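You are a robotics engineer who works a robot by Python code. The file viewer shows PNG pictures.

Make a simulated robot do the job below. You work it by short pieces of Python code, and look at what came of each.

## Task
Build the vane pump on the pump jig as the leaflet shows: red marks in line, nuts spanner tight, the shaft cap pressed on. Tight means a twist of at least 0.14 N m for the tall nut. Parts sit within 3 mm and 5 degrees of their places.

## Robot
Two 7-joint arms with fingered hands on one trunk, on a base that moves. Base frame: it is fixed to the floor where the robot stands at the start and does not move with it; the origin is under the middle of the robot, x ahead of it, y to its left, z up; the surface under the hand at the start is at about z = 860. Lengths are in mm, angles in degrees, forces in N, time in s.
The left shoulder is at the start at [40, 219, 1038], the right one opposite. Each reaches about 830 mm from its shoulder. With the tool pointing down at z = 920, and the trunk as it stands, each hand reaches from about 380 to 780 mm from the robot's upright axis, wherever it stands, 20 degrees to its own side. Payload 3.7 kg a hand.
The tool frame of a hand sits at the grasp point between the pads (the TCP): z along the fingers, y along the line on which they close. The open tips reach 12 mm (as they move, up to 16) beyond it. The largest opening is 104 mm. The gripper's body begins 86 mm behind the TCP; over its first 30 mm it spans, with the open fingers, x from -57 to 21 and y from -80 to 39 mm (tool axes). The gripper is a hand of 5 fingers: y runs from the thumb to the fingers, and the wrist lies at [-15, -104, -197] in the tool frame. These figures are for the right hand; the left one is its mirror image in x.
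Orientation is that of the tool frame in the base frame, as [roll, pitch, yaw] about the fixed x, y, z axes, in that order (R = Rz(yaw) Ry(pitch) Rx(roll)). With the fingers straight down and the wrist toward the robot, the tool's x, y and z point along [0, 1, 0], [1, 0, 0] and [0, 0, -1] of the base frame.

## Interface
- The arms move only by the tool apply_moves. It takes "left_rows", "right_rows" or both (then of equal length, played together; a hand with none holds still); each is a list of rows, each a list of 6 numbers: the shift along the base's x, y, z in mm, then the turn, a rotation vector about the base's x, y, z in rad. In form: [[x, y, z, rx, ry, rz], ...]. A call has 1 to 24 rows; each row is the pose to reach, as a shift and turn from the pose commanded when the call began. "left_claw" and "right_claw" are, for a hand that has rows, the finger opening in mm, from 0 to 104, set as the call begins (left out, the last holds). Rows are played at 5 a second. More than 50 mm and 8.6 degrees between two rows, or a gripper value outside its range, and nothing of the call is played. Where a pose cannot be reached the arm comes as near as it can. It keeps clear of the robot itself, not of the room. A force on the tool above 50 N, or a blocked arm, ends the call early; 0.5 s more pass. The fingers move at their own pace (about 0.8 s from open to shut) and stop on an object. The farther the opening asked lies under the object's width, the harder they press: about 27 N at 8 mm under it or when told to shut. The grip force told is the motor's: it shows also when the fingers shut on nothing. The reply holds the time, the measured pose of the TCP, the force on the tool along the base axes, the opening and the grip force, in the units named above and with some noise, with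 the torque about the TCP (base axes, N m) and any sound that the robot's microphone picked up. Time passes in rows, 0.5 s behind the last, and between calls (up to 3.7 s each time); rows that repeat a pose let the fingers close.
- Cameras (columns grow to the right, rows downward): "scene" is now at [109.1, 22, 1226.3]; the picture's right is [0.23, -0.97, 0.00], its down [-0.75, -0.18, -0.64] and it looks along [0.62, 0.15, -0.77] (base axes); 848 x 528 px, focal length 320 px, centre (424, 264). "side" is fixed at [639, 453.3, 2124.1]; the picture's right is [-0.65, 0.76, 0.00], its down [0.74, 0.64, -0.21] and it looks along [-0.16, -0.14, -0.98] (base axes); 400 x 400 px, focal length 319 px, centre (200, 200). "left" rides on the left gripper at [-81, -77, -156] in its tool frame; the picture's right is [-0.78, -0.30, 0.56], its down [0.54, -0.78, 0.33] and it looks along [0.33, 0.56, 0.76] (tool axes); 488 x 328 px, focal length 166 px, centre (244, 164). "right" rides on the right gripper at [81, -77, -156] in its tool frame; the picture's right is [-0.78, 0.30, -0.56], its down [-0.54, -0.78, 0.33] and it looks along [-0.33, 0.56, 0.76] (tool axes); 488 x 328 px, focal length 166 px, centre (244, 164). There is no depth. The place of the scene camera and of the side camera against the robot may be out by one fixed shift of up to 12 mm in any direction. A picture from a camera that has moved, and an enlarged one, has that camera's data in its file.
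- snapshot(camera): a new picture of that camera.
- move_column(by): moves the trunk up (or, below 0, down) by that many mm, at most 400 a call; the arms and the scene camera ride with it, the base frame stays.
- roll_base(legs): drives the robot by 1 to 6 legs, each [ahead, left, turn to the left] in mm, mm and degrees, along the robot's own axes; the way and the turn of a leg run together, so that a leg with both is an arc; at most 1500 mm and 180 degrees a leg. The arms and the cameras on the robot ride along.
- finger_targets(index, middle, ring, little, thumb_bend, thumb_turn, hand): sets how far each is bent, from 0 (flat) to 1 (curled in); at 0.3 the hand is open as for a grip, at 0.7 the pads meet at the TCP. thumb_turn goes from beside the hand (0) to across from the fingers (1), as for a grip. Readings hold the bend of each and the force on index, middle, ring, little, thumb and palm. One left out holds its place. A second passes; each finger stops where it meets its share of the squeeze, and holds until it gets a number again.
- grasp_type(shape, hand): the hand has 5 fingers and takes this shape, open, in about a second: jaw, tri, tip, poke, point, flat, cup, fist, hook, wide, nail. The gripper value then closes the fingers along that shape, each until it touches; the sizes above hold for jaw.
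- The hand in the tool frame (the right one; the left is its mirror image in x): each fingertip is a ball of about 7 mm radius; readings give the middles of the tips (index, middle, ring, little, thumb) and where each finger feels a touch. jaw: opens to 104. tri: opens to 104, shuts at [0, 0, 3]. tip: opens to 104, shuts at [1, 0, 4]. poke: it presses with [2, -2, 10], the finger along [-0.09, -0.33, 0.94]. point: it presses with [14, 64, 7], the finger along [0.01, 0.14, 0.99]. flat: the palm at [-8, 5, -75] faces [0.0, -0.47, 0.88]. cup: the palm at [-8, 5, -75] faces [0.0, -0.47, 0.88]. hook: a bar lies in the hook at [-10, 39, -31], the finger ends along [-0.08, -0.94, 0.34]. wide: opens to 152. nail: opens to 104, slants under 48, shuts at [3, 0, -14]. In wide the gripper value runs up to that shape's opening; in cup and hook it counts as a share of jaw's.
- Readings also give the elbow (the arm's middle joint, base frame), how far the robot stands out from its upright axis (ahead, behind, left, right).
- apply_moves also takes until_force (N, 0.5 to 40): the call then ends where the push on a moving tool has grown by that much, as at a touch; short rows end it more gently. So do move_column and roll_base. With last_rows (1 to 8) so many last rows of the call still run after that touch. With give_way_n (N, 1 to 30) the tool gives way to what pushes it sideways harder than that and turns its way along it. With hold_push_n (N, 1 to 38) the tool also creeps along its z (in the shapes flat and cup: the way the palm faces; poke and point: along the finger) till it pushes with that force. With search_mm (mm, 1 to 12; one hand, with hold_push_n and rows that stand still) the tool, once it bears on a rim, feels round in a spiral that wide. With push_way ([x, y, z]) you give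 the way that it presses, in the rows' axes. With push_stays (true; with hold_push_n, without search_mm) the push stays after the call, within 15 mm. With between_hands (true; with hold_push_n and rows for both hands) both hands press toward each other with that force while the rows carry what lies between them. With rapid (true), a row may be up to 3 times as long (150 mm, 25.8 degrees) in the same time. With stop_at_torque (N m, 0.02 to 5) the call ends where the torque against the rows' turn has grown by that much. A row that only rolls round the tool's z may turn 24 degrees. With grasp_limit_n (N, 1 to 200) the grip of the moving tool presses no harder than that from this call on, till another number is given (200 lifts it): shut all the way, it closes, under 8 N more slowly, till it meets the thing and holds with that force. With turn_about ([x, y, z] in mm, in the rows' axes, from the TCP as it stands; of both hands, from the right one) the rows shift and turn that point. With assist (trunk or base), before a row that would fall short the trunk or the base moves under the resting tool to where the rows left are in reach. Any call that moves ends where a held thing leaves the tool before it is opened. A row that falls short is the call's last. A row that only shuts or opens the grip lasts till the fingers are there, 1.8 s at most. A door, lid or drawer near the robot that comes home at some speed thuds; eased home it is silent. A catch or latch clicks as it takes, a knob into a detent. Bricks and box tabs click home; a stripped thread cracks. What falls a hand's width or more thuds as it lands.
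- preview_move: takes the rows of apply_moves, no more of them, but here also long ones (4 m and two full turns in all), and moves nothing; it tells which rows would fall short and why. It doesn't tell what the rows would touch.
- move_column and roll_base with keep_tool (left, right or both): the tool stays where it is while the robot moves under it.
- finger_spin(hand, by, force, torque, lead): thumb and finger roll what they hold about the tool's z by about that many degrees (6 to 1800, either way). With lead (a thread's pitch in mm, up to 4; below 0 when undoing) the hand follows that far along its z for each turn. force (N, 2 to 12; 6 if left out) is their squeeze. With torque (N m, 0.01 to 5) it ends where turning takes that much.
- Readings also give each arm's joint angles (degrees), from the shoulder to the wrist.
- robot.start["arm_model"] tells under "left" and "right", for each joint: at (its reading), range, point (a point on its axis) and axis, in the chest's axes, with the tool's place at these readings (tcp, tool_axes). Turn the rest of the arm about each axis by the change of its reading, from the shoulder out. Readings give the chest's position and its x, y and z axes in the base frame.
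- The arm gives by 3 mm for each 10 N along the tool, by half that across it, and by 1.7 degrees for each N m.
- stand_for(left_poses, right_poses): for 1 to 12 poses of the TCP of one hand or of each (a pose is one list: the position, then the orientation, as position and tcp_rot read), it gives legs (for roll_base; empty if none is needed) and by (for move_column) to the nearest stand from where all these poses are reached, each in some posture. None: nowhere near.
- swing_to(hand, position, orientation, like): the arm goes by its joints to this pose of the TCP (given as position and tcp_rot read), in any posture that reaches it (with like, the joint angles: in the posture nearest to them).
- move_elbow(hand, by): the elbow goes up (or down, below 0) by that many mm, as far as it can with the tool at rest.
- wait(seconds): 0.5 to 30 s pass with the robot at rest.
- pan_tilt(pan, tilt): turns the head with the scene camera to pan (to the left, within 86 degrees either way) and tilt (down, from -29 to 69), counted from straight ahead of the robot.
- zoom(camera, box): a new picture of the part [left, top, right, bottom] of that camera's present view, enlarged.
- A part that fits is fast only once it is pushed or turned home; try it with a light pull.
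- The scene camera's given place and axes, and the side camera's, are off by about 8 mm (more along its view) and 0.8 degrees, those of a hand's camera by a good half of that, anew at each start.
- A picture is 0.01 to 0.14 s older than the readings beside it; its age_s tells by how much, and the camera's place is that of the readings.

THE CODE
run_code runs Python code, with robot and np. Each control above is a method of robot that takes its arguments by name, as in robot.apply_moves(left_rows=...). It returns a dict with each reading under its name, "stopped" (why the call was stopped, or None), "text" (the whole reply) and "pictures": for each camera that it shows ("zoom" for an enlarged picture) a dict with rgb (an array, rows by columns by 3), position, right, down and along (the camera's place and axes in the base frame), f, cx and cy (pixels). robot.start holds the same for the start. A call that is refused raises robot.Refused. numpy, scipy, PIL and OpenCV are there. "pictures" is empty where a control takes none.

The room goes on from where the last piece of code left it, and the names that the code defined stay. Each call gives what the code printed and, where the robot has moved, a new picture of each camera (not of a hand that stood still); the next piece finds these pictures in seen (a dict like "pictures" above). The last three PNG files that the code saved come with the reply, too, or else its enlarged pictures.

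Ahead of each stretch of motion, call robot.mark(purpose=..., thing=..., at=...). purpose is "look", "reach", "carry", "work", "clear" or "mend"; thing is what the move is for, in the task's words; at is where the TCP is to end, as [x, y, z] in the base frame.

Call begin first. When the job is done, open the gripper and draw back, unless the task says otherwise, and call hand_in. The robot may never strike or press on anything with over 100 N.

Request:
begin()

```text
The code runs in /workdir/runs/start0.
clock: 0.0
left_position: [360.6, 269.5, 1154.6]
left_tcp_rot: [-179.9, 0.2, 90.2]
left_ft_force: [0.2, 0.8, 0.1]
left_wrist_torque: [0.04, 0.0, 0.03]
left_width: 103.8
left_finger_force: 0.1
left_shape: jaw
left_bend: [0.3, 0.3, 0.3, 0.3, 0.3, 0.97]
left_finger forces: [0.1, 0.0, 0.0, 0.0, 0.0, 0.1]
left_fingertips: [[-7.3, 58.9, 3.4], [10.9, 58.8, 4.0], [28.2, 59.9, 0.8], [42.3, 57.6, -19.8], [-0.2, -59.5, 2.2]]
left_joint angles: [4.9, 130.5, 36.9, 108.9, 121.3, -77.6, 39.2]
left_elbow: [37.5, 454.1, 1255.7]
right_position: [467.7, -120.8, 1170.5]
right_tcp_rot: [179.9, -0.1, 89.9]
right_ft_force: [0.2, 0.2, 0.3]
right_wrist_torque: [-0.02, 0.02, 0.01]
right_width: 103.6
right_finger_force: 0.1
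right_shape: jaw
right_bend: [0.3, 0.3, 0.3, 0.3, 0.3, 0.97]
right_finger forces: [0.0, 0.1, 0.0, 0.0, 0.0, 0.1]
right_fingertips: [[5.6, 58.5, 1.8], [-11.6, 58.9, 4.2], [-28.4, 59.2, 0.0], [-42.3, 57.2, -19.6], [-0.7, -58.6, 1.9]]
right_joint angles: [115.1, 26.3, -58.4, 87.4, 76.9, -115.2, 55.1]
right_elbow: [301.1, -344.8, 1170.4]
trunk travel left (down, up): [-275.0, 196.0]
robot x, y, heading: [0.4, -2.2, -0.1]
stands out: [543.0, 409.0, 533.0, 422.0]
chest position: [1.9, 1.2, 1037.0]
chest axes: [[1.0, 0.0, -0.0007], [0.0, 1.0, -0.0008], [0.0007, 0.0008, 1.0]]
head pan, tilt: [13.4, 50.5]
at 0 s; pictures: scene, right, left, side
```

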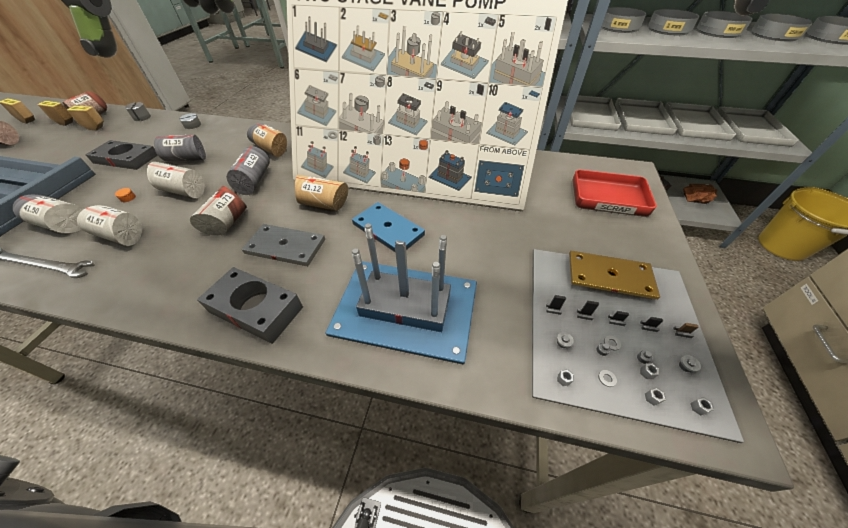

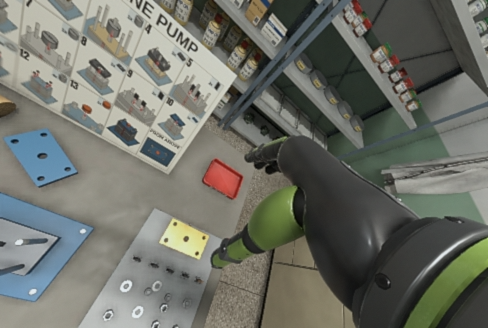

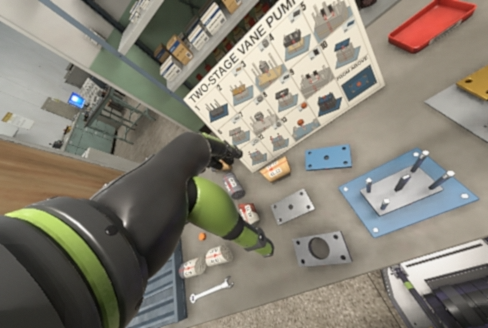

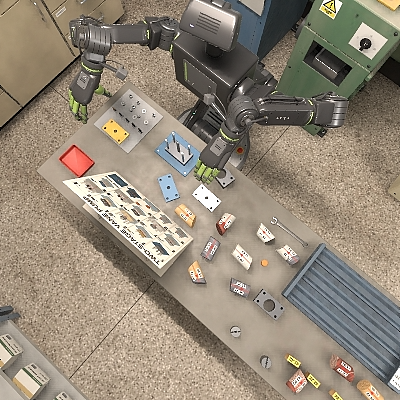

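```python
from PIL import Image
def save(p,name):
    Image.fromarray(p['rgb'].astype(np.uint8)).save(name)
def zoom(cam,box,name=None):
    r=robot.zoom(camera=cam,box=box)
    p=r['pictures']['zoom']
    if name: save(p,name)
    return p
z=zoom('scene',[285,0,420,85],'a.png');print(z['rgb'].shape, {k:v for k,v in z.items() if k!='rgb'})
z=zoom('scene',[420,0,560,90],'b.png')
z=zoom('scene',[285,0,560,210],'c.png')
print(robot.start.keys())
```

```text
(528, 848, 3) {'position': array([ 109.1,   22. , 1226.3]), 'right': array([ 2.323e-01, -9.726e-01,  6.000e-04]), 'down': array([-0.7512, -0.1798, -0.6351]), 'along': array([ 0.6178,  0.1471, -0.7724]), 'f': 1987.7, 'cx': 868.1, 'cy': 1639.9, 'age_s': 0.052}
dict_keys(['stopped', 'text', 'clock', 'left_position', 'left_tcp_rot', 'left_ft_force', 'left_wrist_torque', 'left_width', 'left_finger_force', 'left_shape', 'left_bend', 'left_finger forces', 'left_fingertips', 'left_joint angles', 'left_elbow', 'right_position', 'right_tcp_rot', 'right_ft_force', 'right_wrist_torque', 'right_width', 'right_finger_force', 'right_shape', 'right_bend', 'right_finger forces', 'right_fingertips', 'right_joint angles', 'right_elbow', 'trunk travel left (down, up)', 'robot x, y, heading', 'stands out', 'chest position', 'chest axes', 'head pan, tilt', 'pictures', 'arm_model'])
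at 0 s; pictures: a.png, b.png, c.png
```

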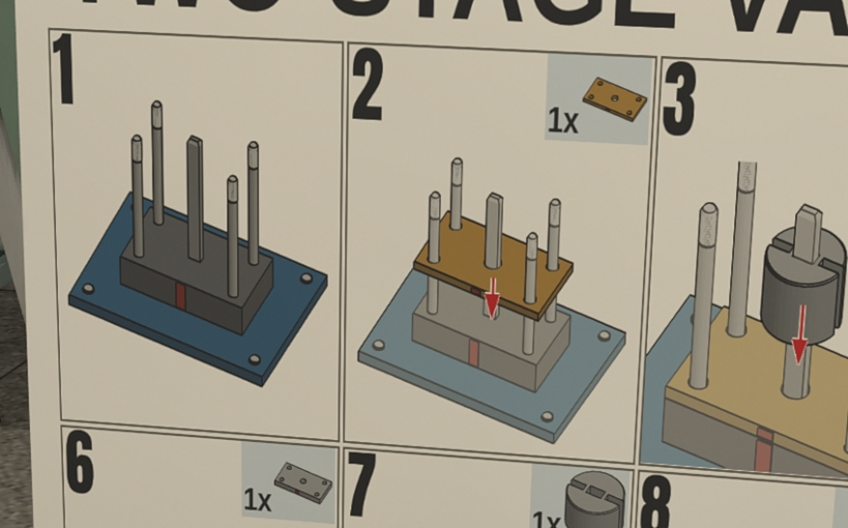

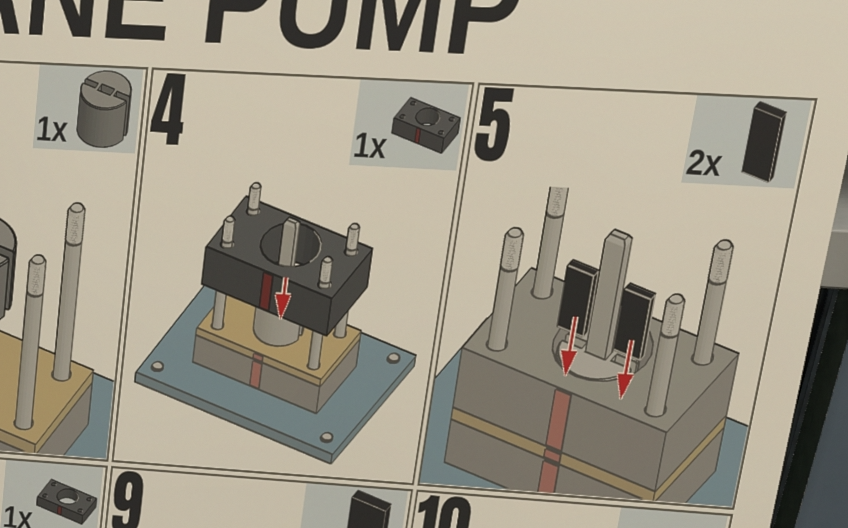

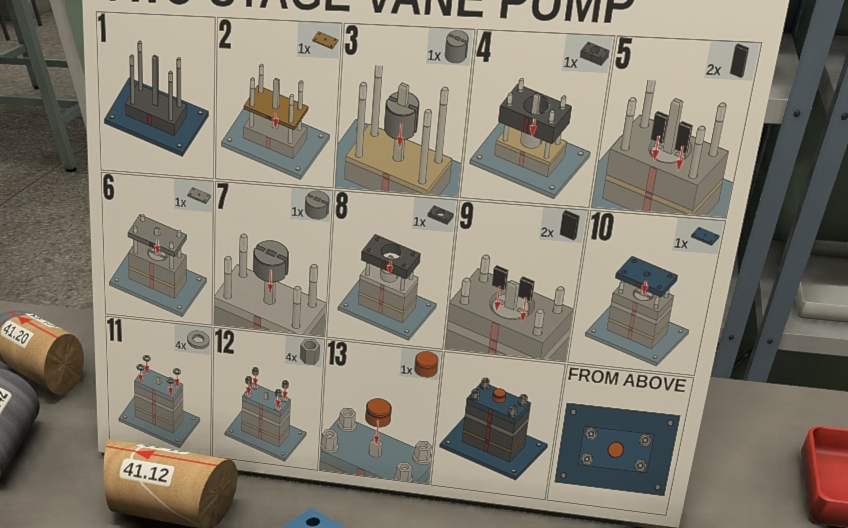

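```python
z=zoom('scene',[290,62,410,136],'a.png')
z=zoom('scene',[405,68,540,150],'b.png')
z=zoom('scene',[290,125,430,200],'c.png')
```

```text
at 0 s; pictures: a.png, b.png, c.png
```

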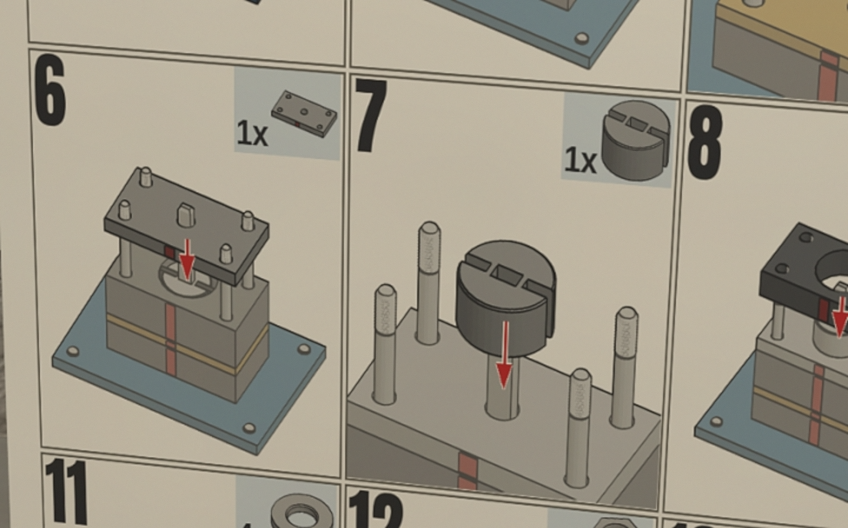

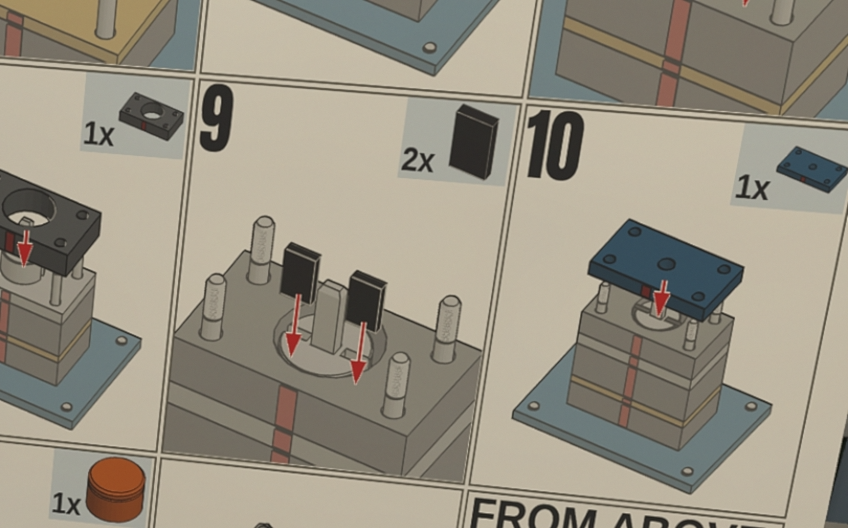

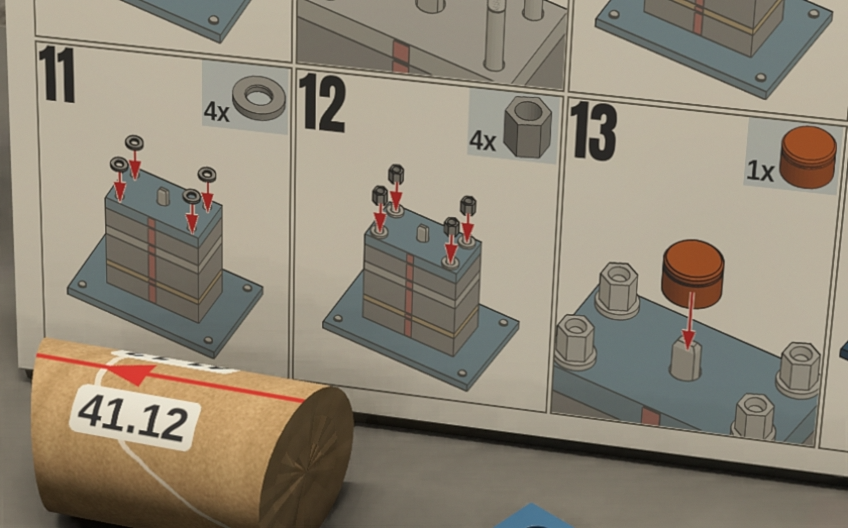

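```python
z=zoom('scene',[415,135,535,210],'a.png')
z=zoom('scene',[310,200,500,370],'b.png')
z=zoom('scene',[525,240,755,440],'c.png')
```

```text
at 0 s; pictures: a.png, b.png, c.png
```

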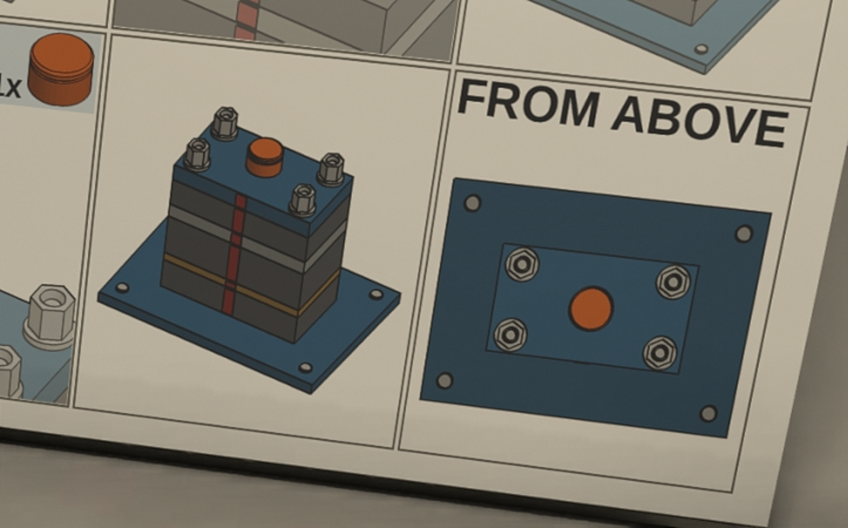

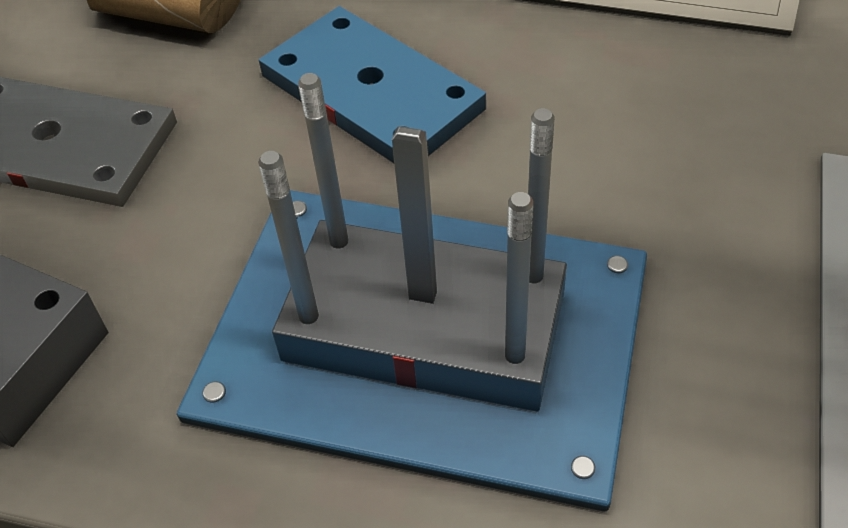

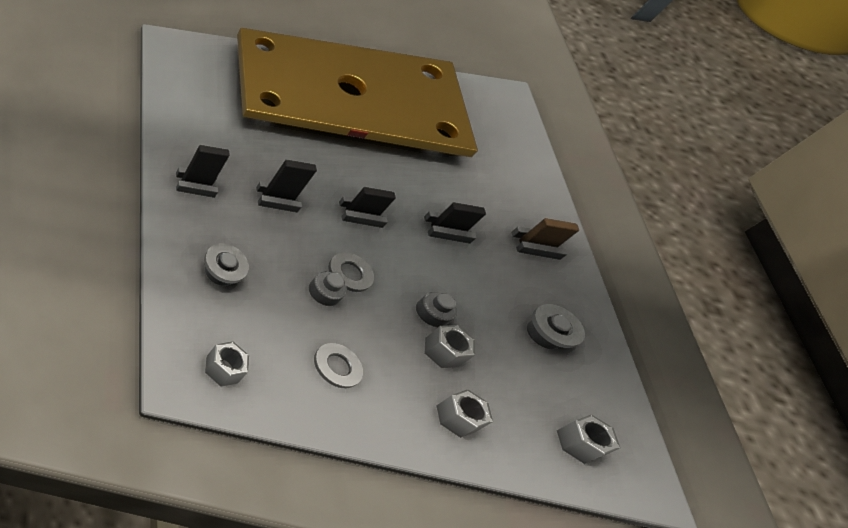

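```python
z=zoom('scene',[180,215,340,350],'a.png')
z=zoom('scene',[60,85,220,210],'b.png')
z=zoom('scene',[0,140,200,300],'c.png')
```

```text
at 0 s; pictures: a.png, b.png, c.png
```

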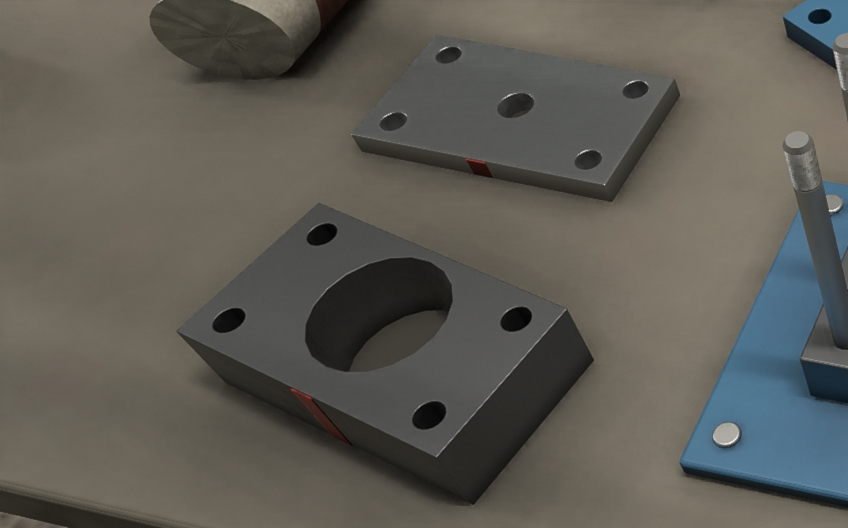

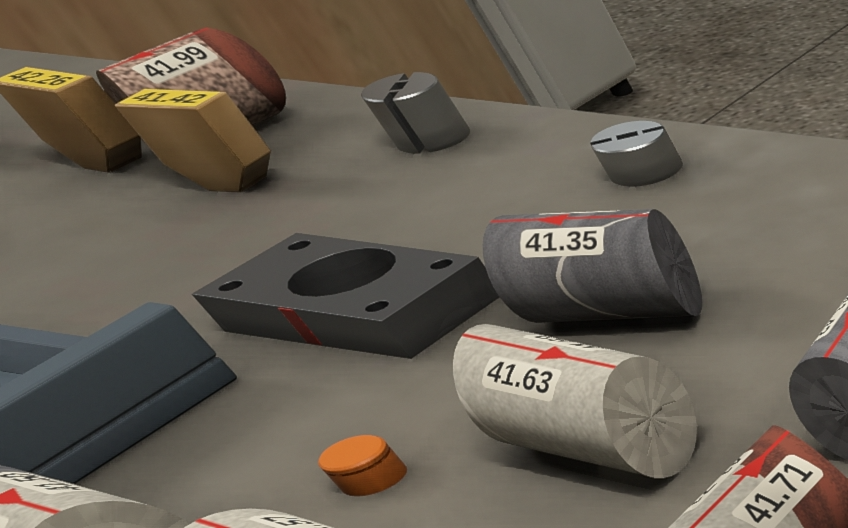

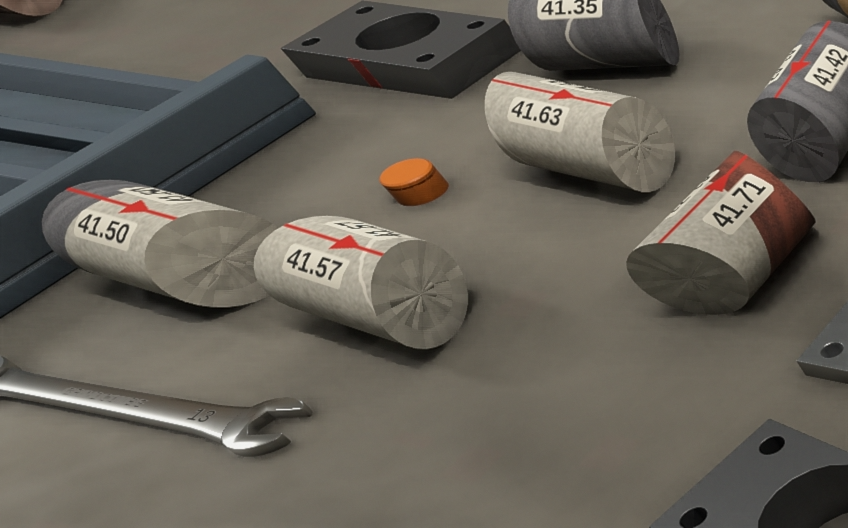

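```python
z=zoom('side',[50,70,200,220],'a.png');print(z['rgb'].shape)
z=zoom('side',[150,130,300,280],'b.png')
z=zoom('side',[200,240,350,390],'c.png')
```

```text
(400, 400, 3)
at 0 s; pictures: a.png, b.png, c.png
```

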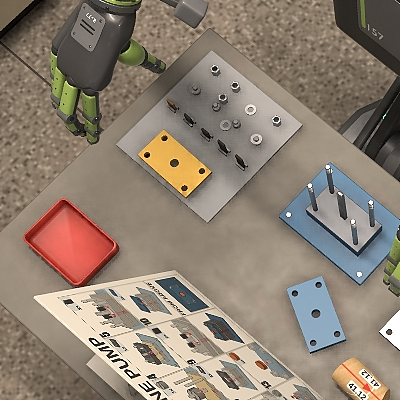

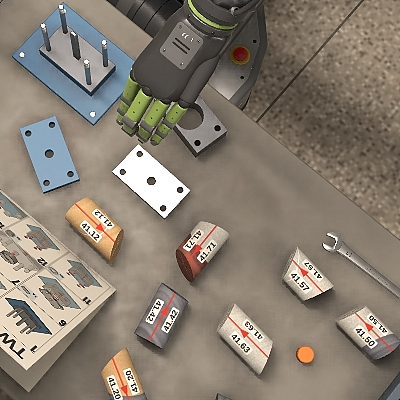

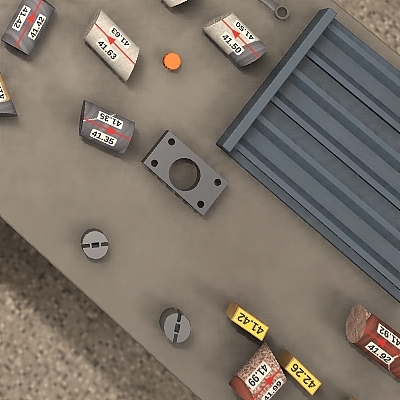

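```python
z=zoom('scene',[540,280,640,345],'a.png')
z=zoom('scene',[620,290,720,355],'b.png')
z=zoom('scene',[545,320,725,425],'c.png')
```

```text
at 0 s; pictures: a.png, b.png, c.png
```

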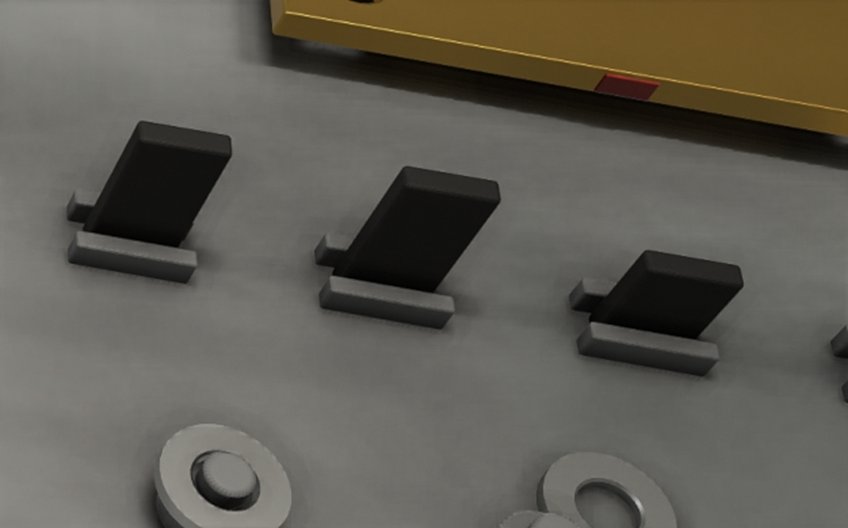

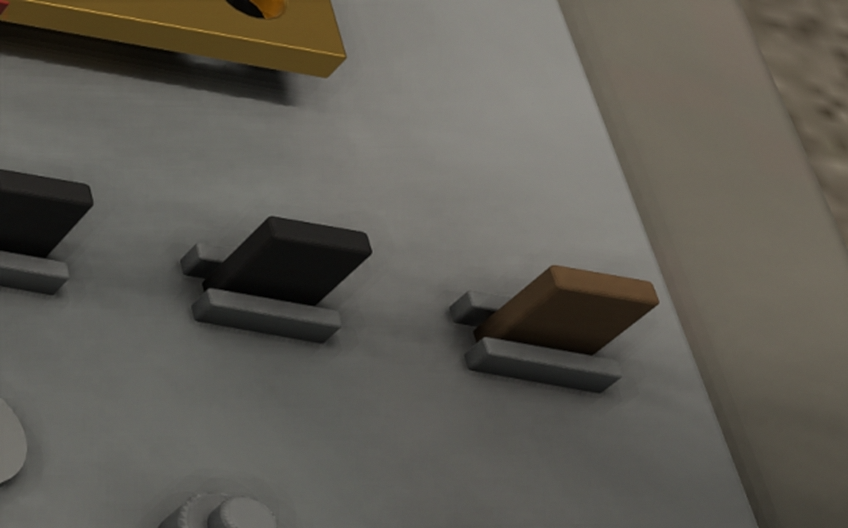

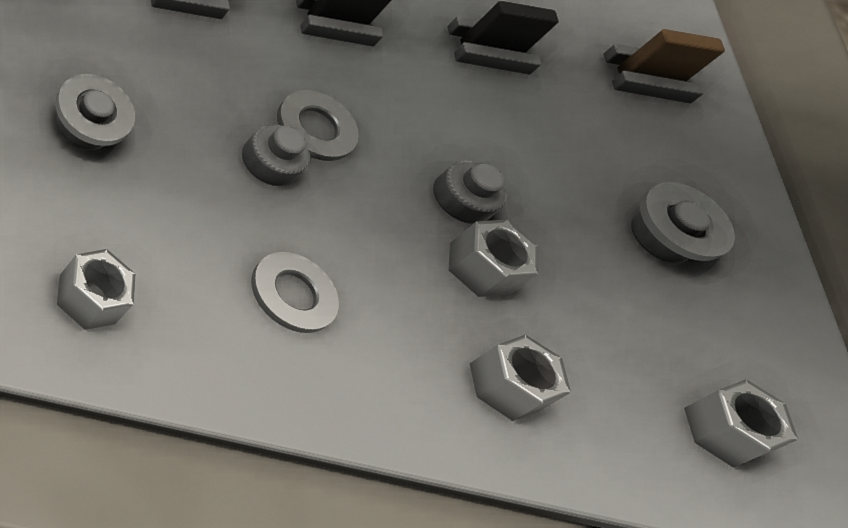

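```python
np.set_printoptions(precision=1,suppress=True,linewidth=160)
def ray(p,u,v):
    d=np.array(p['along'])+np.array(p['right'])*(u-p['cx'])/p['f']+np.array(p['down'])*(v-p['cy'])/p['f']
    return np.array(p['position'],float),d/np.linalg.norm(d)
def onz(p,u,v,z):
    o,d=ray(p,u,v); return o+d*(z-o[2])/d[2]
def proj(p,X):
    X=np.array(X,float)-p['position']
    zc=X@p['along']
    return np.stack([p['cx']+p['f']*(X@p['right'])/zc,p['cy']+p['f']*(X@p['down'])/zc],-1)
def tri(*obs):
    A=np.zeros((3,3));b=np.zeros(3);rs=[]
    for p,u,v in obs:
        o,d=ray(p,u,v);M=np.eye(3)-np.outer(d,d);A+=M;b+=M@o;rs.append((M,o))
    X=np.linalg.solve(A,b)
    return X,[round(float(np.linalg.norm(M@(X-o))),1) for M,o in rs]
S0=robot.start['pictures']['scene'];D0=robot.start['pictures']['side'];L0=robot.start['pictures']['left'];R0=robot.start['pictures']['right']
zj=zoom('scene',[310,200,500,370])
zs=zoom('side',[145,115,212,182],'a.png')
for n,(u,v) in dict(bl=(179,413),br=(609,503),tr=(646,253)).items(): print(n,onz(zj,u,v,866))
for n,(u,v) in dict(s1=(308,318),s2=(515,358),s3=(537,279),s4=(338,243),sh=(423,297)).items(): print(n,onz(zj,u,v,885))
for n,(u,v) in dict(stator1=(248,295),mid=(283,241),blue=(388,225),brass=(612,271),stator2=(121,150),rotT=(136,104),rotS=(189,118),cap=(124,191),span=(78,268),nut1=(567,376),nut4=(704,406)).items(): print(n,onz(S0,u,v,875))
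print(robot.start['arm_model'])
```

```text
bl [261.6 182.8 866. ]
br [264.6  10.4 866. ]
tr [383.7  12.1 866. ]
s1 [304.9 141.4 885. ]
s2 [306.3  56.  885. ]
s3 [345.2  55.  885. ]
s4 [343.7 141.8 885. ]
sh [325.5  98.8 885. ]
stator1 [284.8 301.9 875. ]
mid [384.3 306.4 875. ]
blue [454.4 162.7 875. ]
brass [ 438.9 -169.4  875. ]
stator2 [536.7 749.4 875. ]
rotT [714.2 880.1 875. ]
rotS [683.6 708.  875. ]
cap [428.7 637.2 875. ]
span [269.8 560.2 875. ]
nut1 [ 271.1 -101.8  875. ]
nut4 [ 271.7 -239.3  875. ]
{'left': {'at': [4.87, 130.48, 36.93, 108.95, 121.27, -77.61, 39.18], 'range': [[-66.0, 170.0], [-23.0, 147.0], [-147.0, 147.0], [2.0, 144.0], [-164.0, 164.0], [-115.0, 115.0], [-172.0, 172.0]], 'point': [[39.3, 149.8, 0.7], [39.3, 218.4, 0.8], [34.0, 290.7, 62.4], [36.8, 451.7, 216.6], [109.5, 405.8, 258.9], [255.7, 283.1, 315.6], [288.9, 283.2, 271.7]], 'axis': [[0.0, -1.0, -0.0008], [0.9963, -0.0001, 0.0855], [0.0555, -0.7602, -0.6473], [0.6506, 0.5194, -0.5541], [-0.7344, 0.6161, -0.2848], [-0.503, -0.7758, -0.3809], [-0.6026, -0.0011, 0.798]], 'slides': [False, False, False, False, False, False, False], 'tcp': [360.4, 268.4, 118.5], 'tool_axes': [[-0.0014, 1.0, 0.0003], [1.0, 0.0014, 0.001], [0.001, 0.0003, -1.0]]}, 'right': {'at': [115.07, 26.33, -58.42, 87.36, 76.91, -115.17, 55.1], 'range': [[-66.0, 170.0], [-23.0, 147.0], [-147.0, 147.0], [2.0, 144.0], [-164.0, 164.0], [-115.0, 115.0], [-172.0, 172.0]], 'point': [[39.3, -151.4, 0.5], [39.3, -219.9, 0.4], [116.5, -262.2, 36.6], [299.1, -345.4, 133.7], [330.0, -285.5, 201.8], [361.3, -137.8, 331.5], [394.4, -137.8, 287.6]], 'axis': [[0.0, -1.0, -0.0008], [0.4243, 0.0007, -0.9055], [0.8116, -0.4438, 0.3799], [-0.5718, -0.4698, 0.6725], [0.1572, 0.7419, 0.6519], [0.6548, -0.5724, 0.4935], [0.6023, 0.0007, -0.7983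]], 'slides': [False, False, False, False, False, False, False], 'tcp': [465.8, -122.6, 134.4], 'tool_axes': [[-0.0002, 1.0, 0.0007], [1.0, 0.0002, 0.0006], [0.0006, 0.0007, -1.0]]}}
at 0 s; pictures: a.png
```

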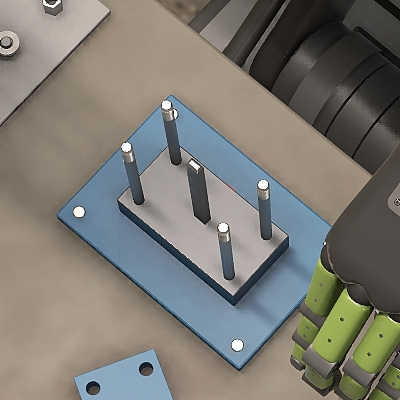

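```python
np.set_printoptions(precision=4,suppress=True,linewidth=160)
for c in ['scene','left','right']:
    for i in range(3):
        r=robot.snapshot(camera=c);p=r['pictures'][c]
        print(c,p['position'],p['right'],p['along'],p['f'],p['cx'],p['cy'])
print(r.keys()); print(r['text'])
zl=zoom('left',[335,140,485,240],'a.png')
zr=zoom('right',[0,180,150,310],'b.png')
zz=zoom('scene',[335,215,476,303],'c.png')
print(zl['rgb'].shape,zl['f'],zr['f'],zz['f'])
print([m for m in dir(robot) if not m.startswith('_')])
```

```text
scene [ 109.1   22.  1226.3] [ 0.2323 -0.9726  0.0006] [ 0.6178  0.1471 -0.7724] 320.0 424.0 264.0
scene [ 109.1   22.  1226.3] [ 0.2323 -0.9726  0.0006] [ 0.6178  0.1471 -0.7724] 320.0 424.0 264.0
scene [ 109.1   22.  1226.3] [ 0.2323 -0.9726  0.0006] [ 0.6178  0.1471 -0.7724] 320.0 424.0 264.0
left [ 284.7  188.4 1310.2] [-0.2945 -0.7773 -0.5559] [ 0.5558  0.3338 -0.7613] 166.3 244.0 164.0
left [ 284.7  188.4 1310.2] [-0.2945 -0.7773 -0.5559] [ 0.5558  0.3338 -0.7613] 166.3 244.0 164.0
left [ 284.7  188.4 1310.2] [-0.2945 -0.7773 -0.5559] [ 0.5558  0.3338 -0.7613] 166.3 244.0 164.0
right [ 391.3  -40.  1326.4] [ 0.2974 -0.7752  0.5573] [ 0.5547 -0.3348 -0.7617] 166.3 244.0 164.0
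right [ 391.3  -40.  1326.4] [ 0.2974 -0.7752  0.5573] [ 0.5547 -0.3348 -0.7617] 166.3 244.0 164.0
right [ 391.3  -40.  1326.4] [ 0.2974 -0.7752  0.5573] [ 0.5547 -0.3348 -0.7617] 166.3 244.0 164.0
dict_keys(['stopped', 'text', 'taken', 'pictures'])
taken
(328, 488, 3) 540.9 419.5 1919.9
['Refused', 'start']
at 0 s; pictures: a.png, b.png, c.png
```

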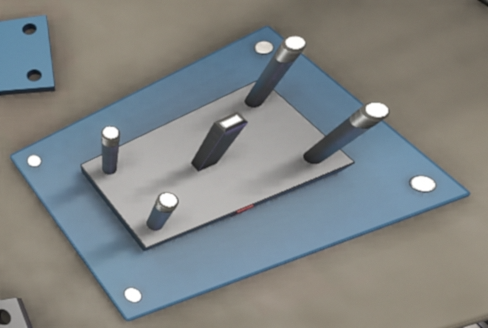

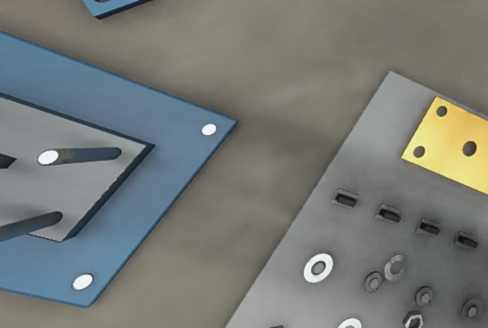

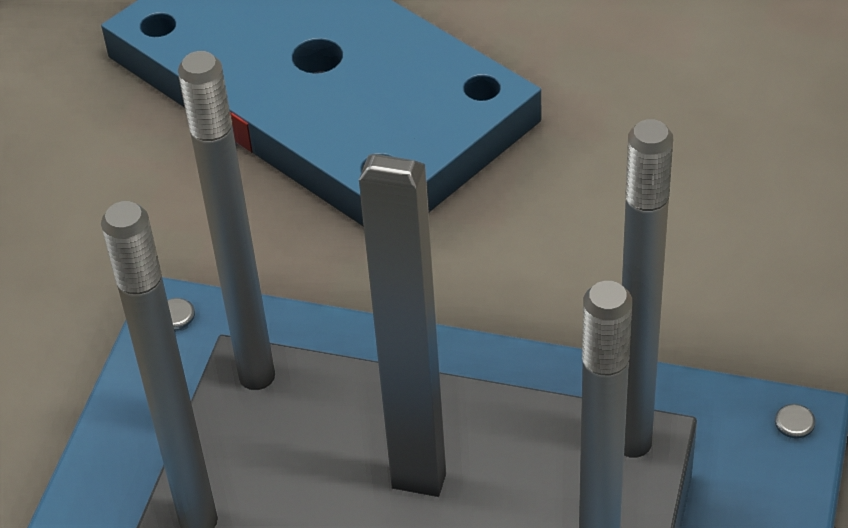

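```python
import cv2
from scipy.spatial.transform import Rotation as Rot
from scipy.optimize import least_squares
from scipy.ndimage import map_coordinates, gaussian_filter
np.set_printoptions(precision=2,suppress=True,linewidth=170)
ERR={c:np.zeros(6) for c in ['scene','side','left','right']}   # camera-frame shift(mm), rotvec(deg)
SIZE=dict(scene=(848,528),side=(400,400),left=(488,328),right=(488,328))
def zoom(cam,box,name=None):
    p=dict(robot.zoom(camera=cam,box=[float(b) for b in box])['pictures']['zoom']);p['cam']=cam
    if name: save(p,name)
    return p
def snap(cam):
    p=dict(robot.snapshot(camera=cam)['pictures'][cam]);p['cam']=cam;return p
def Rgiven(p):
    M=np.stack([p['right'],p['down'],p['along']],1).astype(float)
    U,_,Vt=np.linalg.svd(M);return U@Vt
def campose(p,E=None):
    e=(E or ERR)[p['cam']]
    if '_R' not in p: p['_R']=Rgiven(p)
    R=p['_R']
    return np.array(p['position'],float)+R@e[:3], R@Rot.from_rotvec(np.radians(e[3:6])).as_matrix()
def proj(p,X,E=None):
    o,R=campose(p,E);Y=(np.array(X,float)-o)@R
    return np.stack([p['cx']+p['f']*Y[...,0]/Y[...,2],p['cy']+p['f']*Y[...,1]/Y[...,2]],-1)
def ray(p,u,v):
    o,R=campose(p);d=R@np.array([(u-p['cx'])/p['f'],(v-p['cy'])/p['f'],1]);return o,d/np.linalg.norm(d)
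for p,c in [(zj,'scene'),(zs,'side'),(zl,'left'),(zr,'right'),(zz,'scene'),(S0,'scene'),(D0,'side'),(L0,'left'),(R0,'right')]: p['cam']=c
OBS=[]  # (pic,name,u,v,sigma_px)
def add(p,sig=1.0,**kw):
    for n,(u,v) in kw.items(): OBS.append((p,n,u,v,sig))
add(zj,1.5,bNL=(214,391),bNR=(583,466),bFR=(618,263),sNL=(271,158),sNR=(520,199),sFR=(542,115),sFL=(309,79),blNL=(288,60),blFL=(341,23),blFR=(455,92),blC=(370,75))
add(zs,1.0,bFR=(79,212),bFL=(237,345),sFR=(127,148),sNR=(167,105),sNL=(263,185),sFL=(223,229),blFR=(93,387),blNR=(146,369))
add(zl,1.0,bFL=(34,161),bNL=(133,295),bNR=(423,184),bFR=(263,47),sFL=(110,133),sNL=(168,201),sNR=(376,110),sFR=(294,43),blFR=(29,29),blNR=(34,75))
add(zr,1.0,bFR=(209,129),bNR=(82,282),sFR=(48,157))
PTS={}
GROUPS=[['bNL','bNR','bFR','bFL'],['sNL','sNR','sFR','sFL'],['blNL','blFL','blFR','blNR','blC']]
PRI=dict(scene=[8,8,10,.5,.5,.5],side=[8,8,10,.5,.5,.5],left=[2.5,2.5,3.5,.3,.3,.3],right=[2.5,2.5,3.5,.3,.3,.3])
EXTRA=[]  # functions of (P,E) -> residuals
def BA(verbose=True):
    names=sorted({o[1] for o in OBS})
    for n in names:
        if n not in PTS:
            ob=[(o[0],o[2],o[3]) for o in OBS if o[1]==n]
            PTS[n]=tri(*ob)[0] if len({tuple(o[0]['position']) for o in ob})>1 else onz(*ob[0],870)
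    cams=list(ERR)
    x0=np.concatenate([ERR[c] for c in cams]+[PTS[n] for n in names])
    bypic={}
    for o in OBS: bypic.setdefault(id(o[0]),[]).append(o)
    def un(x):
        return {c:x[6*i:6*i+6] for i,c in enumerate(cams)},{n:x[24+3*i:27+3*i] for i,n in enumerate(names)}
    def f(x):
        E,P=un(x);r=[]
        for os_ in bypic.values():
            uv=proj(os_[0][0],[P[o[1]] for o in os_],E)
            r.append(((uv-np.array([[o[2],o[3]] for o in os_]))/np.array([[o[4]] for o in os_])).ravel())
        for c in cams: r.append(E[c]/PRI[c])
        for g in GROUPS:
            zs_=np.array([P[n][2] for n in g if n in P])
            if len(zs_)>1: r.append((zs_-zs_.mean())/0.1)
        for e in EXTRA: r.append(np.atleast_1d(e(P,E)))
        return np.concatenate(r)
    s=least_squares(f,x0,loss='soft_l1',f_scale=2.0)
    E,P=un(s.x);ERR.update(E);PTS.update(P)
    sd=np.sqrt(np.diag(np.linalg.pinv(s.jac.T@s.jac)));Es,Ps=un(sd)
    if verbose:
        print('cost',s.cost,'n',len(s.fun))
        for c in cams: print(c,ERR[c],'+-',Es[c])
        for o in OBS:
            d=proj(o[0],PTS[o[1]])-o[2:4]
            if np.linalg.norm(d)>3*o[4]: print('outlier',o[0]['cam'],o[1],d)
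    return Ps
Ps=BA()
for n in sorted(PTS): print(n,PTS[n],Ps[n])
```

```text
cost 8.802681073377595 n 101
scene [ 2.9   1.9  13.46  0.77  0.38  0.66] +- [2.71 3.64 3.25 0.38 0.3  0.25]
side [ 5.69  0.36  7.81 -0.07  0.44 -0.36] +- [5.99 5.9  9.27 0.28 0.28 0.29]
left [-0.27  1.53 -3.55 -0.28 -0.06  0.23] +- [2.03 2.23 3.01 0.24 0.21 0.24]
right [ 1.22 -1.34  2.36  0.04  0.26 -0.03] +- [2.37 2.08 2.94 0.24 0.29 0.26]
bFL [379.64 167.07 867.46] [2.77 2.53 5.96]
bFR [380.07  21.01 867.46] [2.76 2.57 5.96]
bNL [283.39 167.11 867.46] [2.7  2.55 5.96]
bNR [283.58  20.88 867.47] [2.69 2.59 5.96]
blC [469.   159.57 869.48] [3.42 2.76 5.99]
blFL [504.67 186.57 869.48] [3.73 2.95 5.99]
blFR [466.64 114.2  869.48] [3.1  2.5  5.99]
blNL [470.65 204.17 869.48] [3.47 2.97 5.99]
blNR [433.54 132.13 869.47] [2.95 2.49 5.99]
sFL [350.97 135.65 978.96] [2.5  2.28 4.71]
sFR [350.95  53.69 978.97] [2.48 2.32 4.71]
sNL [312.74 135.44 978.97] [2.46 2.27 4.71]
sNR [313.03  53.57 978.98] [2.47 2.33 4.71]
at 0 s; pictures: none, as the robot has not moved
```

```python
def zat(cam,X,zf=6,base=None):
    "zoom picture centred on 3D point"
    b=base or snap(cam);u,v=proj(b,X);W,H=SIZE[cam];w,h=W/zf,H/zf
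    l=min(max(u-w/2,0),W-w);t=min(max(v-h/2,0),H-h)
    return zoom(cam,[l,t,l+w,t+h])
def Rz(a): return Rot.from_euler('z',a,degrees=True).as_matrix()
def T(pose,P):
    "pose: x,y,z,yaw[,rx,ry]"
    R=Rz(pose[3])
    if len(pose)>4: R=Rot.from_rotvec(np.radians([pose[4],pose[5],0])).as_matrix()@R
    return np.asarray(P,float)@R.T+np.array(pose[:3])
def circ(c,r,n=40,a0=0,a1=360):
    a=np.radians(np.linspace(a0,a1,n));return np.stack([c[0]+r*np.cos(a),c[1]+r*np.sin(a),np.full(n,c[2])],1)
def seg(a,b,n=20,m=0.06): return np.array(a,float)+np.linspace(m,1-m,n)[:,None]*(np.array(b,float)-np.array(a,float))
def boxedges(hx,hy,z0,z1,eye,bottom=True,vert=True,c=(0,0)):
    "eye in local frame"
    C=[(c[0]-hx,c[1]-hy),(c[0]+hx,c[1]-hy),(c[0]+hx,c[1]+hy),(c[0]-hx,c[1]+hy)];N=[(0,-1),(1,0),(0,1),(-1,0)];out=[]
    vis=[np.dot(N[i],np.array(eye[:2])-C[i])>0 for i in range(4)]
    for i in range(4):
        a,b=C[i],C[(i+1)%4];out.append(seg((*a,z1),(*b,z1)))
        if vis[i] and bottom: out.append(seg((*a,z0),(*b,z0)))
        if vert and (vis[i] or vis[i-1]): out.append(seg((*a,z0),(*a,z1),6,0.2))
    return out
def cylsides(c,r,z0,z1,eye,n=12):
    d=np.array(eye[:2])-np.array(c[:2]);L=np.linalg.norm(d);a=np.arctan2(d[1],d[0]);b=np.arccos(min(r/L,1))
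    return [seg((c[0]+r*np.cos(a+s*b),c[1]+r*np.sin(a+s*b),z0),(c[0]+r*np.cos(a+s*b),c[1]+r*np.sin(a+s*b),z1),n) for s in(-1,1)]
def local(pose,X):
    R=T(list(pose),np.eye(3))-np.array(pose[:3]);return R@(np.array(X)-np.array(pose[:3]))
def draw(p,curves,name=None,scale=1,col=(0,255,0),pts=None,gain=1.0,crop=None):
    im=np.clip(p['rgb'].astype(np.float32)*gain,0,255).astype(np.uint8)
    if scale!=1: im=cv2.resize(im,None,fx=scale,fy=scale,interpolation=cv2.INTER_CUBIC)
    im=np.ascontiguousarray(im)
    for c in curves:
        uv=proj(p,c)*scale-0.5
        for q in uv.reshape(-1,2):
            if np.all(np.abs(q)<1e4): cv2.circle(im,tuple(np.round(q*16).astype(int)),12,col,-1,cv2.LINE_AA,4)
    if pts is not None:
        for q in pts: cv2.circle(im,tuple(np.round((q*scale-0.5)*16).astype(int)),10,(255,0,0),-1,cv2.LINE_AA,4)
    if crop is not None: im=im[int(crop[1]*scale):int(crop[3]*scale),int(crop[0]*scale):int(crop[2]*scale)]
    if name: Image.fromarray(im).save(name)
    return im
def montage(ims,name,cols=2):
    ims=[i['rgb'] if isinstance(i,dict) else i for i in ims]
    h=max(i.shape[0] for i in ims);w=max(i.shape[1] for i in ims);rows=(len(ims)+cols-1)//cols
    M=np.zeros((rows*h,cols*w,3),np.uint8)
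    for k,i in enumerate(ims): M[k//cols*h:k//cols*h+i.shape[0],k%cols*w:k%cols*w+i.shape[1]]=i
    Image.fromarray(M).save(name)
def smooth(p):
    if '_s' not in p: p['_s']=np.stack([gaussian_filter(np.sqrt(p['rgb'][...,k].astype(np.float32)+4)*12,0.8) for k in range(3)],0)
    return p['_s']
def findedges(p,curves,w,thr=1.5):
    UV=[];N=[]
    for c in curves:
        uv=proj(p,c);t=np.gradient(uv,axis=0);t/=np.linalg.norm(t,axis=1,keepdims=True)+1e-9
        UV.append(uv);N.append(np.stack([-t[:,1],t[:,0]],1))
    UV=np.concatenate(UV);N=np.concatenate(N);Tn=np.stack([N[:,1],-N[:,0]],1)
    s=np.arange(-w-1,w+1.01,0.5);S=smooth(p);H,W=S.shape[1:]
    prof=0
    for k in(-1,0,1):
        Q=UV[:,None]+N[:,None]*s[None,:,None]+k*Tn[:,None]-0.5
        prof=prof+np.stack([map_coordinates(S[ch],[Q[...,1],Q[...,0]],order=1,mode='nearest') for ch in range(3)],-1)/3
    g=np.linalg.norm(prof[:,2:]-prof[:,:-2],axis=-1)/np.sqrt(3);s=s[1:-1]
    gw=g*np.exp(-0.5*(s/(w*0.9))**2)
    i=np.clip(np.argmax(gw,1),1,len(s)-2);ar=np.arange(len(i));a,b,c=g[ar,i-1],g[ar,i],g[ar,i+1]
    off=s[i]+0.5*np.clip(0.5*(a-c)/(a-2*b+c-1e-9),-1,1)
    ok=(b>thr)&(b>=a)&(b>=c)&(UV[:,0]>3)&(UV[:,0]<W-3)&(UV[:,1]>3)&(UV[:,1]<H-3)
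    return UV+N*off[:,None],N,ok
def fit(model,x0,pics,free=None,ws=(10,6,3,2),prior=None,thr=1.5,verbose=True):
    "model(x,p)->list of curves (same count for all x)"
    x=np.array(x0,float);free=list(range(len(x))) if free is None else list(free)
    for w in ws:
        xr=x.copy()
        D=[findedges(p,model(x,p,xr),w,thr) for p in pics]
        def f(y):
            xx=x.copy();xx[free]=y;r=[]
            for p,(Q,N,ok) in zip(pics,D):
                uv=proj(p,np.concatenate(model(xx,p,xr)));r.append(((uv-Q)*N).sum(1)[ok])
            if prior is not None: r.append(((xx-np.array(x0))/np.array(prior))[free])
            return np.concatenate(r)
        s=least_squares(f,x[free],loss='cauchy',f_scale=max(w/4,0.6));x[free]=s.x
    if verbose: print('fit',x,'n',len(s.fun),'med',np.median(np.abs(s.fun)).round(2),'inl',(np.abs(s.fun)<1).mean().round(2))
    return x
def eye(p,pose): return local(pose,campose(p)[0])
# plate: x,y,z(top),yaw,hx,hy,th,rhole,rcentre,ex
def plate(x,p,xr):
    pose=x[:4];hx,hy,th,rh,rc,ex,ey=x[4:11];e=eye(p,xr[:4])
    cs=boxedges(hx,hy,-th,0,e)+[circ((a*19,b*41,0),rh,24) for a in(-1,1) for b in(-1,1)]+[circ((ex,ey,0),rc,40)]
    return [T(pose,c) for c in cs]
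def blockm(x,p,xr):
    e=eye(p,xr[:4]);hx,hy,th,rs,H,rt=x[4:10]
    cs=boxedges(hx,hy,-th,0,e)
    for a in(-1,1):
        for b in(-1,1):
            cs+=cylsides((a*19,b*41),rs,5,H-22,e,20)+[circ((a*19,b*41,H),rt,24)]
    return [T(x[:4],c) for c in cs]
print(onz(zj,273,331,886),onz(zj,542,380,886),onz(zj,566,263,886),onz(zj,320,221,886),onz(zj,539,409,866))
xb=fit(blockm,[332,94.6,886,0,28,50,20,4,93,3],[zj,zl,zs,zz,zr])
draw(zj,blockm(xb,zj,xb),'a.png');draw(zz,blockm(xb,zz,xb),'b.png');draw(zl,blockm(xb,zl,xb),'c.png',scale=2)
```

```text
[303.93 147.33 886.  ] [305.53  41.18 886.  ] [361.3  41.5 886. ] [360.35 147.24 886.  ] [304.15  41.23 866.  ]
fit [331.65  94.28 887.66   0.21  28.55  52.64  22.99   3.83  91.8    2.96] n 1220 med 0.27 inl 0.95
at 0 s; pictures: a.png, b.png, c.png
```

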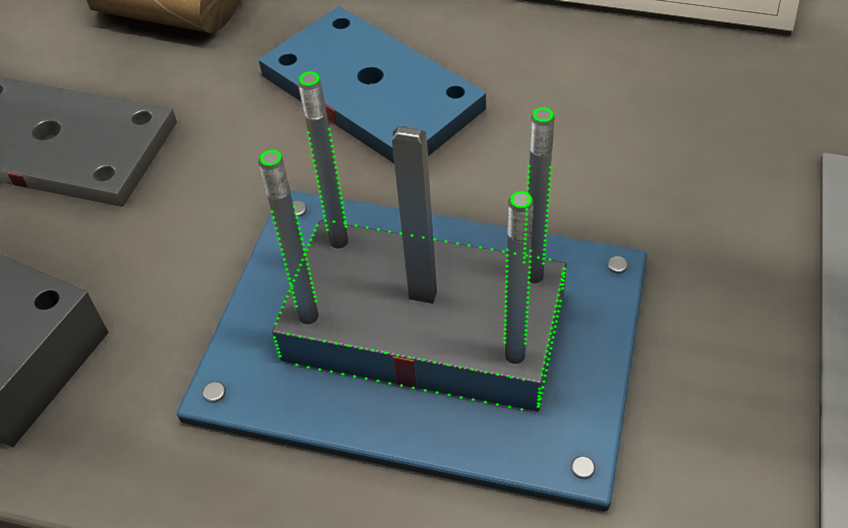

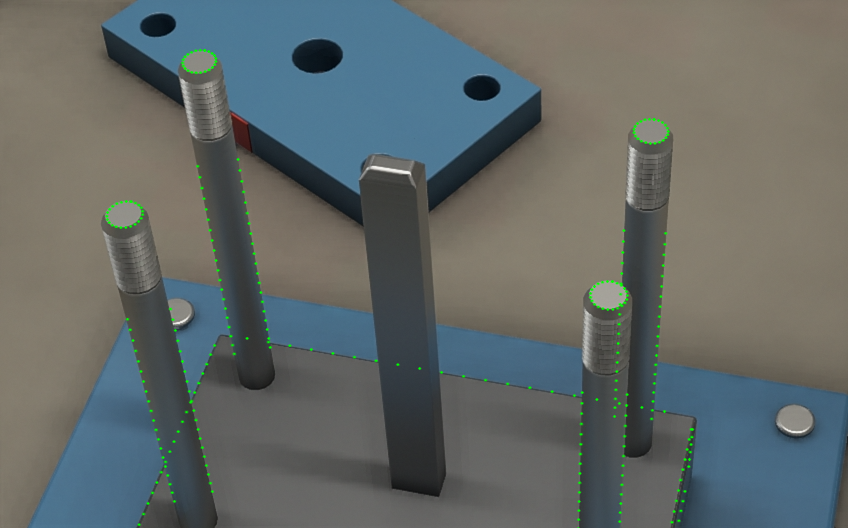

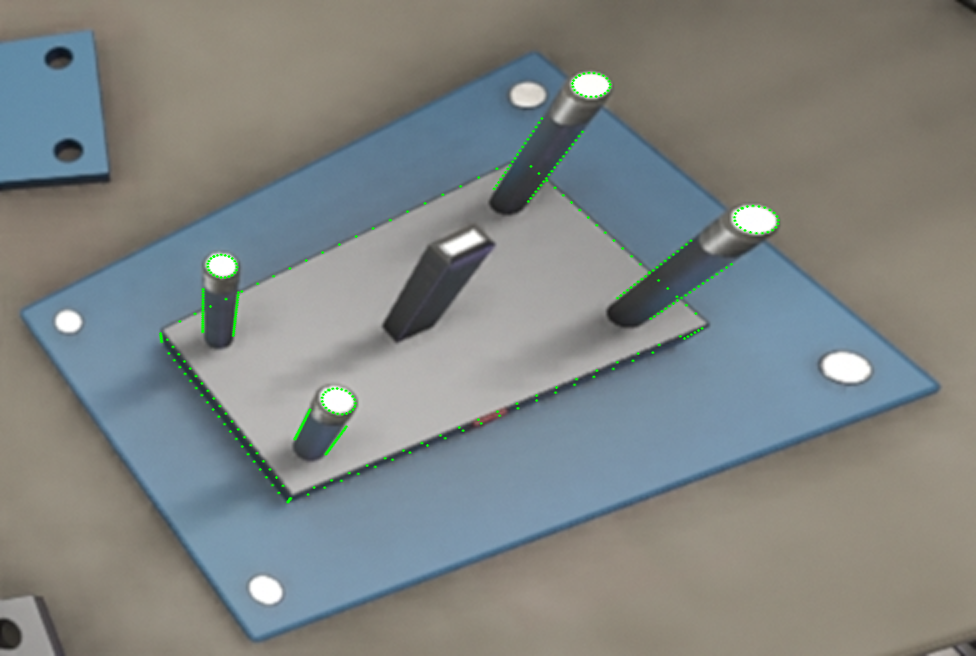

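```python
BS={c:snap(c) for c in ['scene','side','left','right']}
def views(X,cams=('scene','side'),zf=6):
    return [zat(c,X,zf,BS[c]) for c in cams]
def shaft(x,p,xr):
    e=eye(p,xr[:4]);hx,hy,H,ch,cz=x[4:9]
    C=[(-hx,-hy),(hx,-hy),(hx,hy),(-hx,hy)];N=[(0,-1),(1,0),(0,1),(-1,0)];cs=[]
    vis=[np.dot(N[i],e[:2])>4 for i in range(4)]
    for i in range(4):
        if vis[i] or vis[i-1]: cs.append(seg((*C[i],H-60),(*C[i],H-6),20))
    cs+=boxedges(hx-ch,hy-ch,H,H,e,False,False)
    return [T(x[:4],c) for c in cs]
P_sh=[zz,zat('left',[331,94,950],6,BS['left']),zs,zj]
xs=fit(shaft,[331.65,94.28,887.66,0.2,3,5,88,1.2,1.5],P_sh,free=[0,1,3,4,5,6,7])
Pb=views([469,159.6,869],('scene','side','left'))
xblue=fit(plate,[469,159.6,869.5,-27,28.5,52.5,9,4.7,6.5,0,0],Pb)
Pm=views([393,300,868],('scene','side','left'))
c=onz(S0,283,241,868);print(c)
xmid=fit(plate,[c[0],c[1],868,0,28.5,52.5,8,4.7,6.5,0,0],Pm,ws=(20,14,10,6,3,2))
draw(zz,shaft(xs,zz,xs),'a.png');draw(Pb[0],plate(xblue,Pb[0],xblue),'b.png');draw(Pm[0],plate(xmid,Pm[0],xmid),'c.png')
```

```text
fit [331.25  94.23 887.66   2.44   2.34   5.22  90.92   1.18   1.5 ] n 300 med 0.24 inl 0.91
fit [469.57 159.52 868.46 -27.91  28.89  52.84  11.57   4.75   6.6    0.01   0.1 ] n 546 med 0.34 inl 0.95
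[400.26 303.71 868.  ]
fit [399.81 303.08 866.4   -1.26  28.76  52.79  -0.02   4.83   6.73  -0.04   0.13] n 493 med 0.23 inl 0.9
at 0 s; pictures: a.png, b.png, c.png
```

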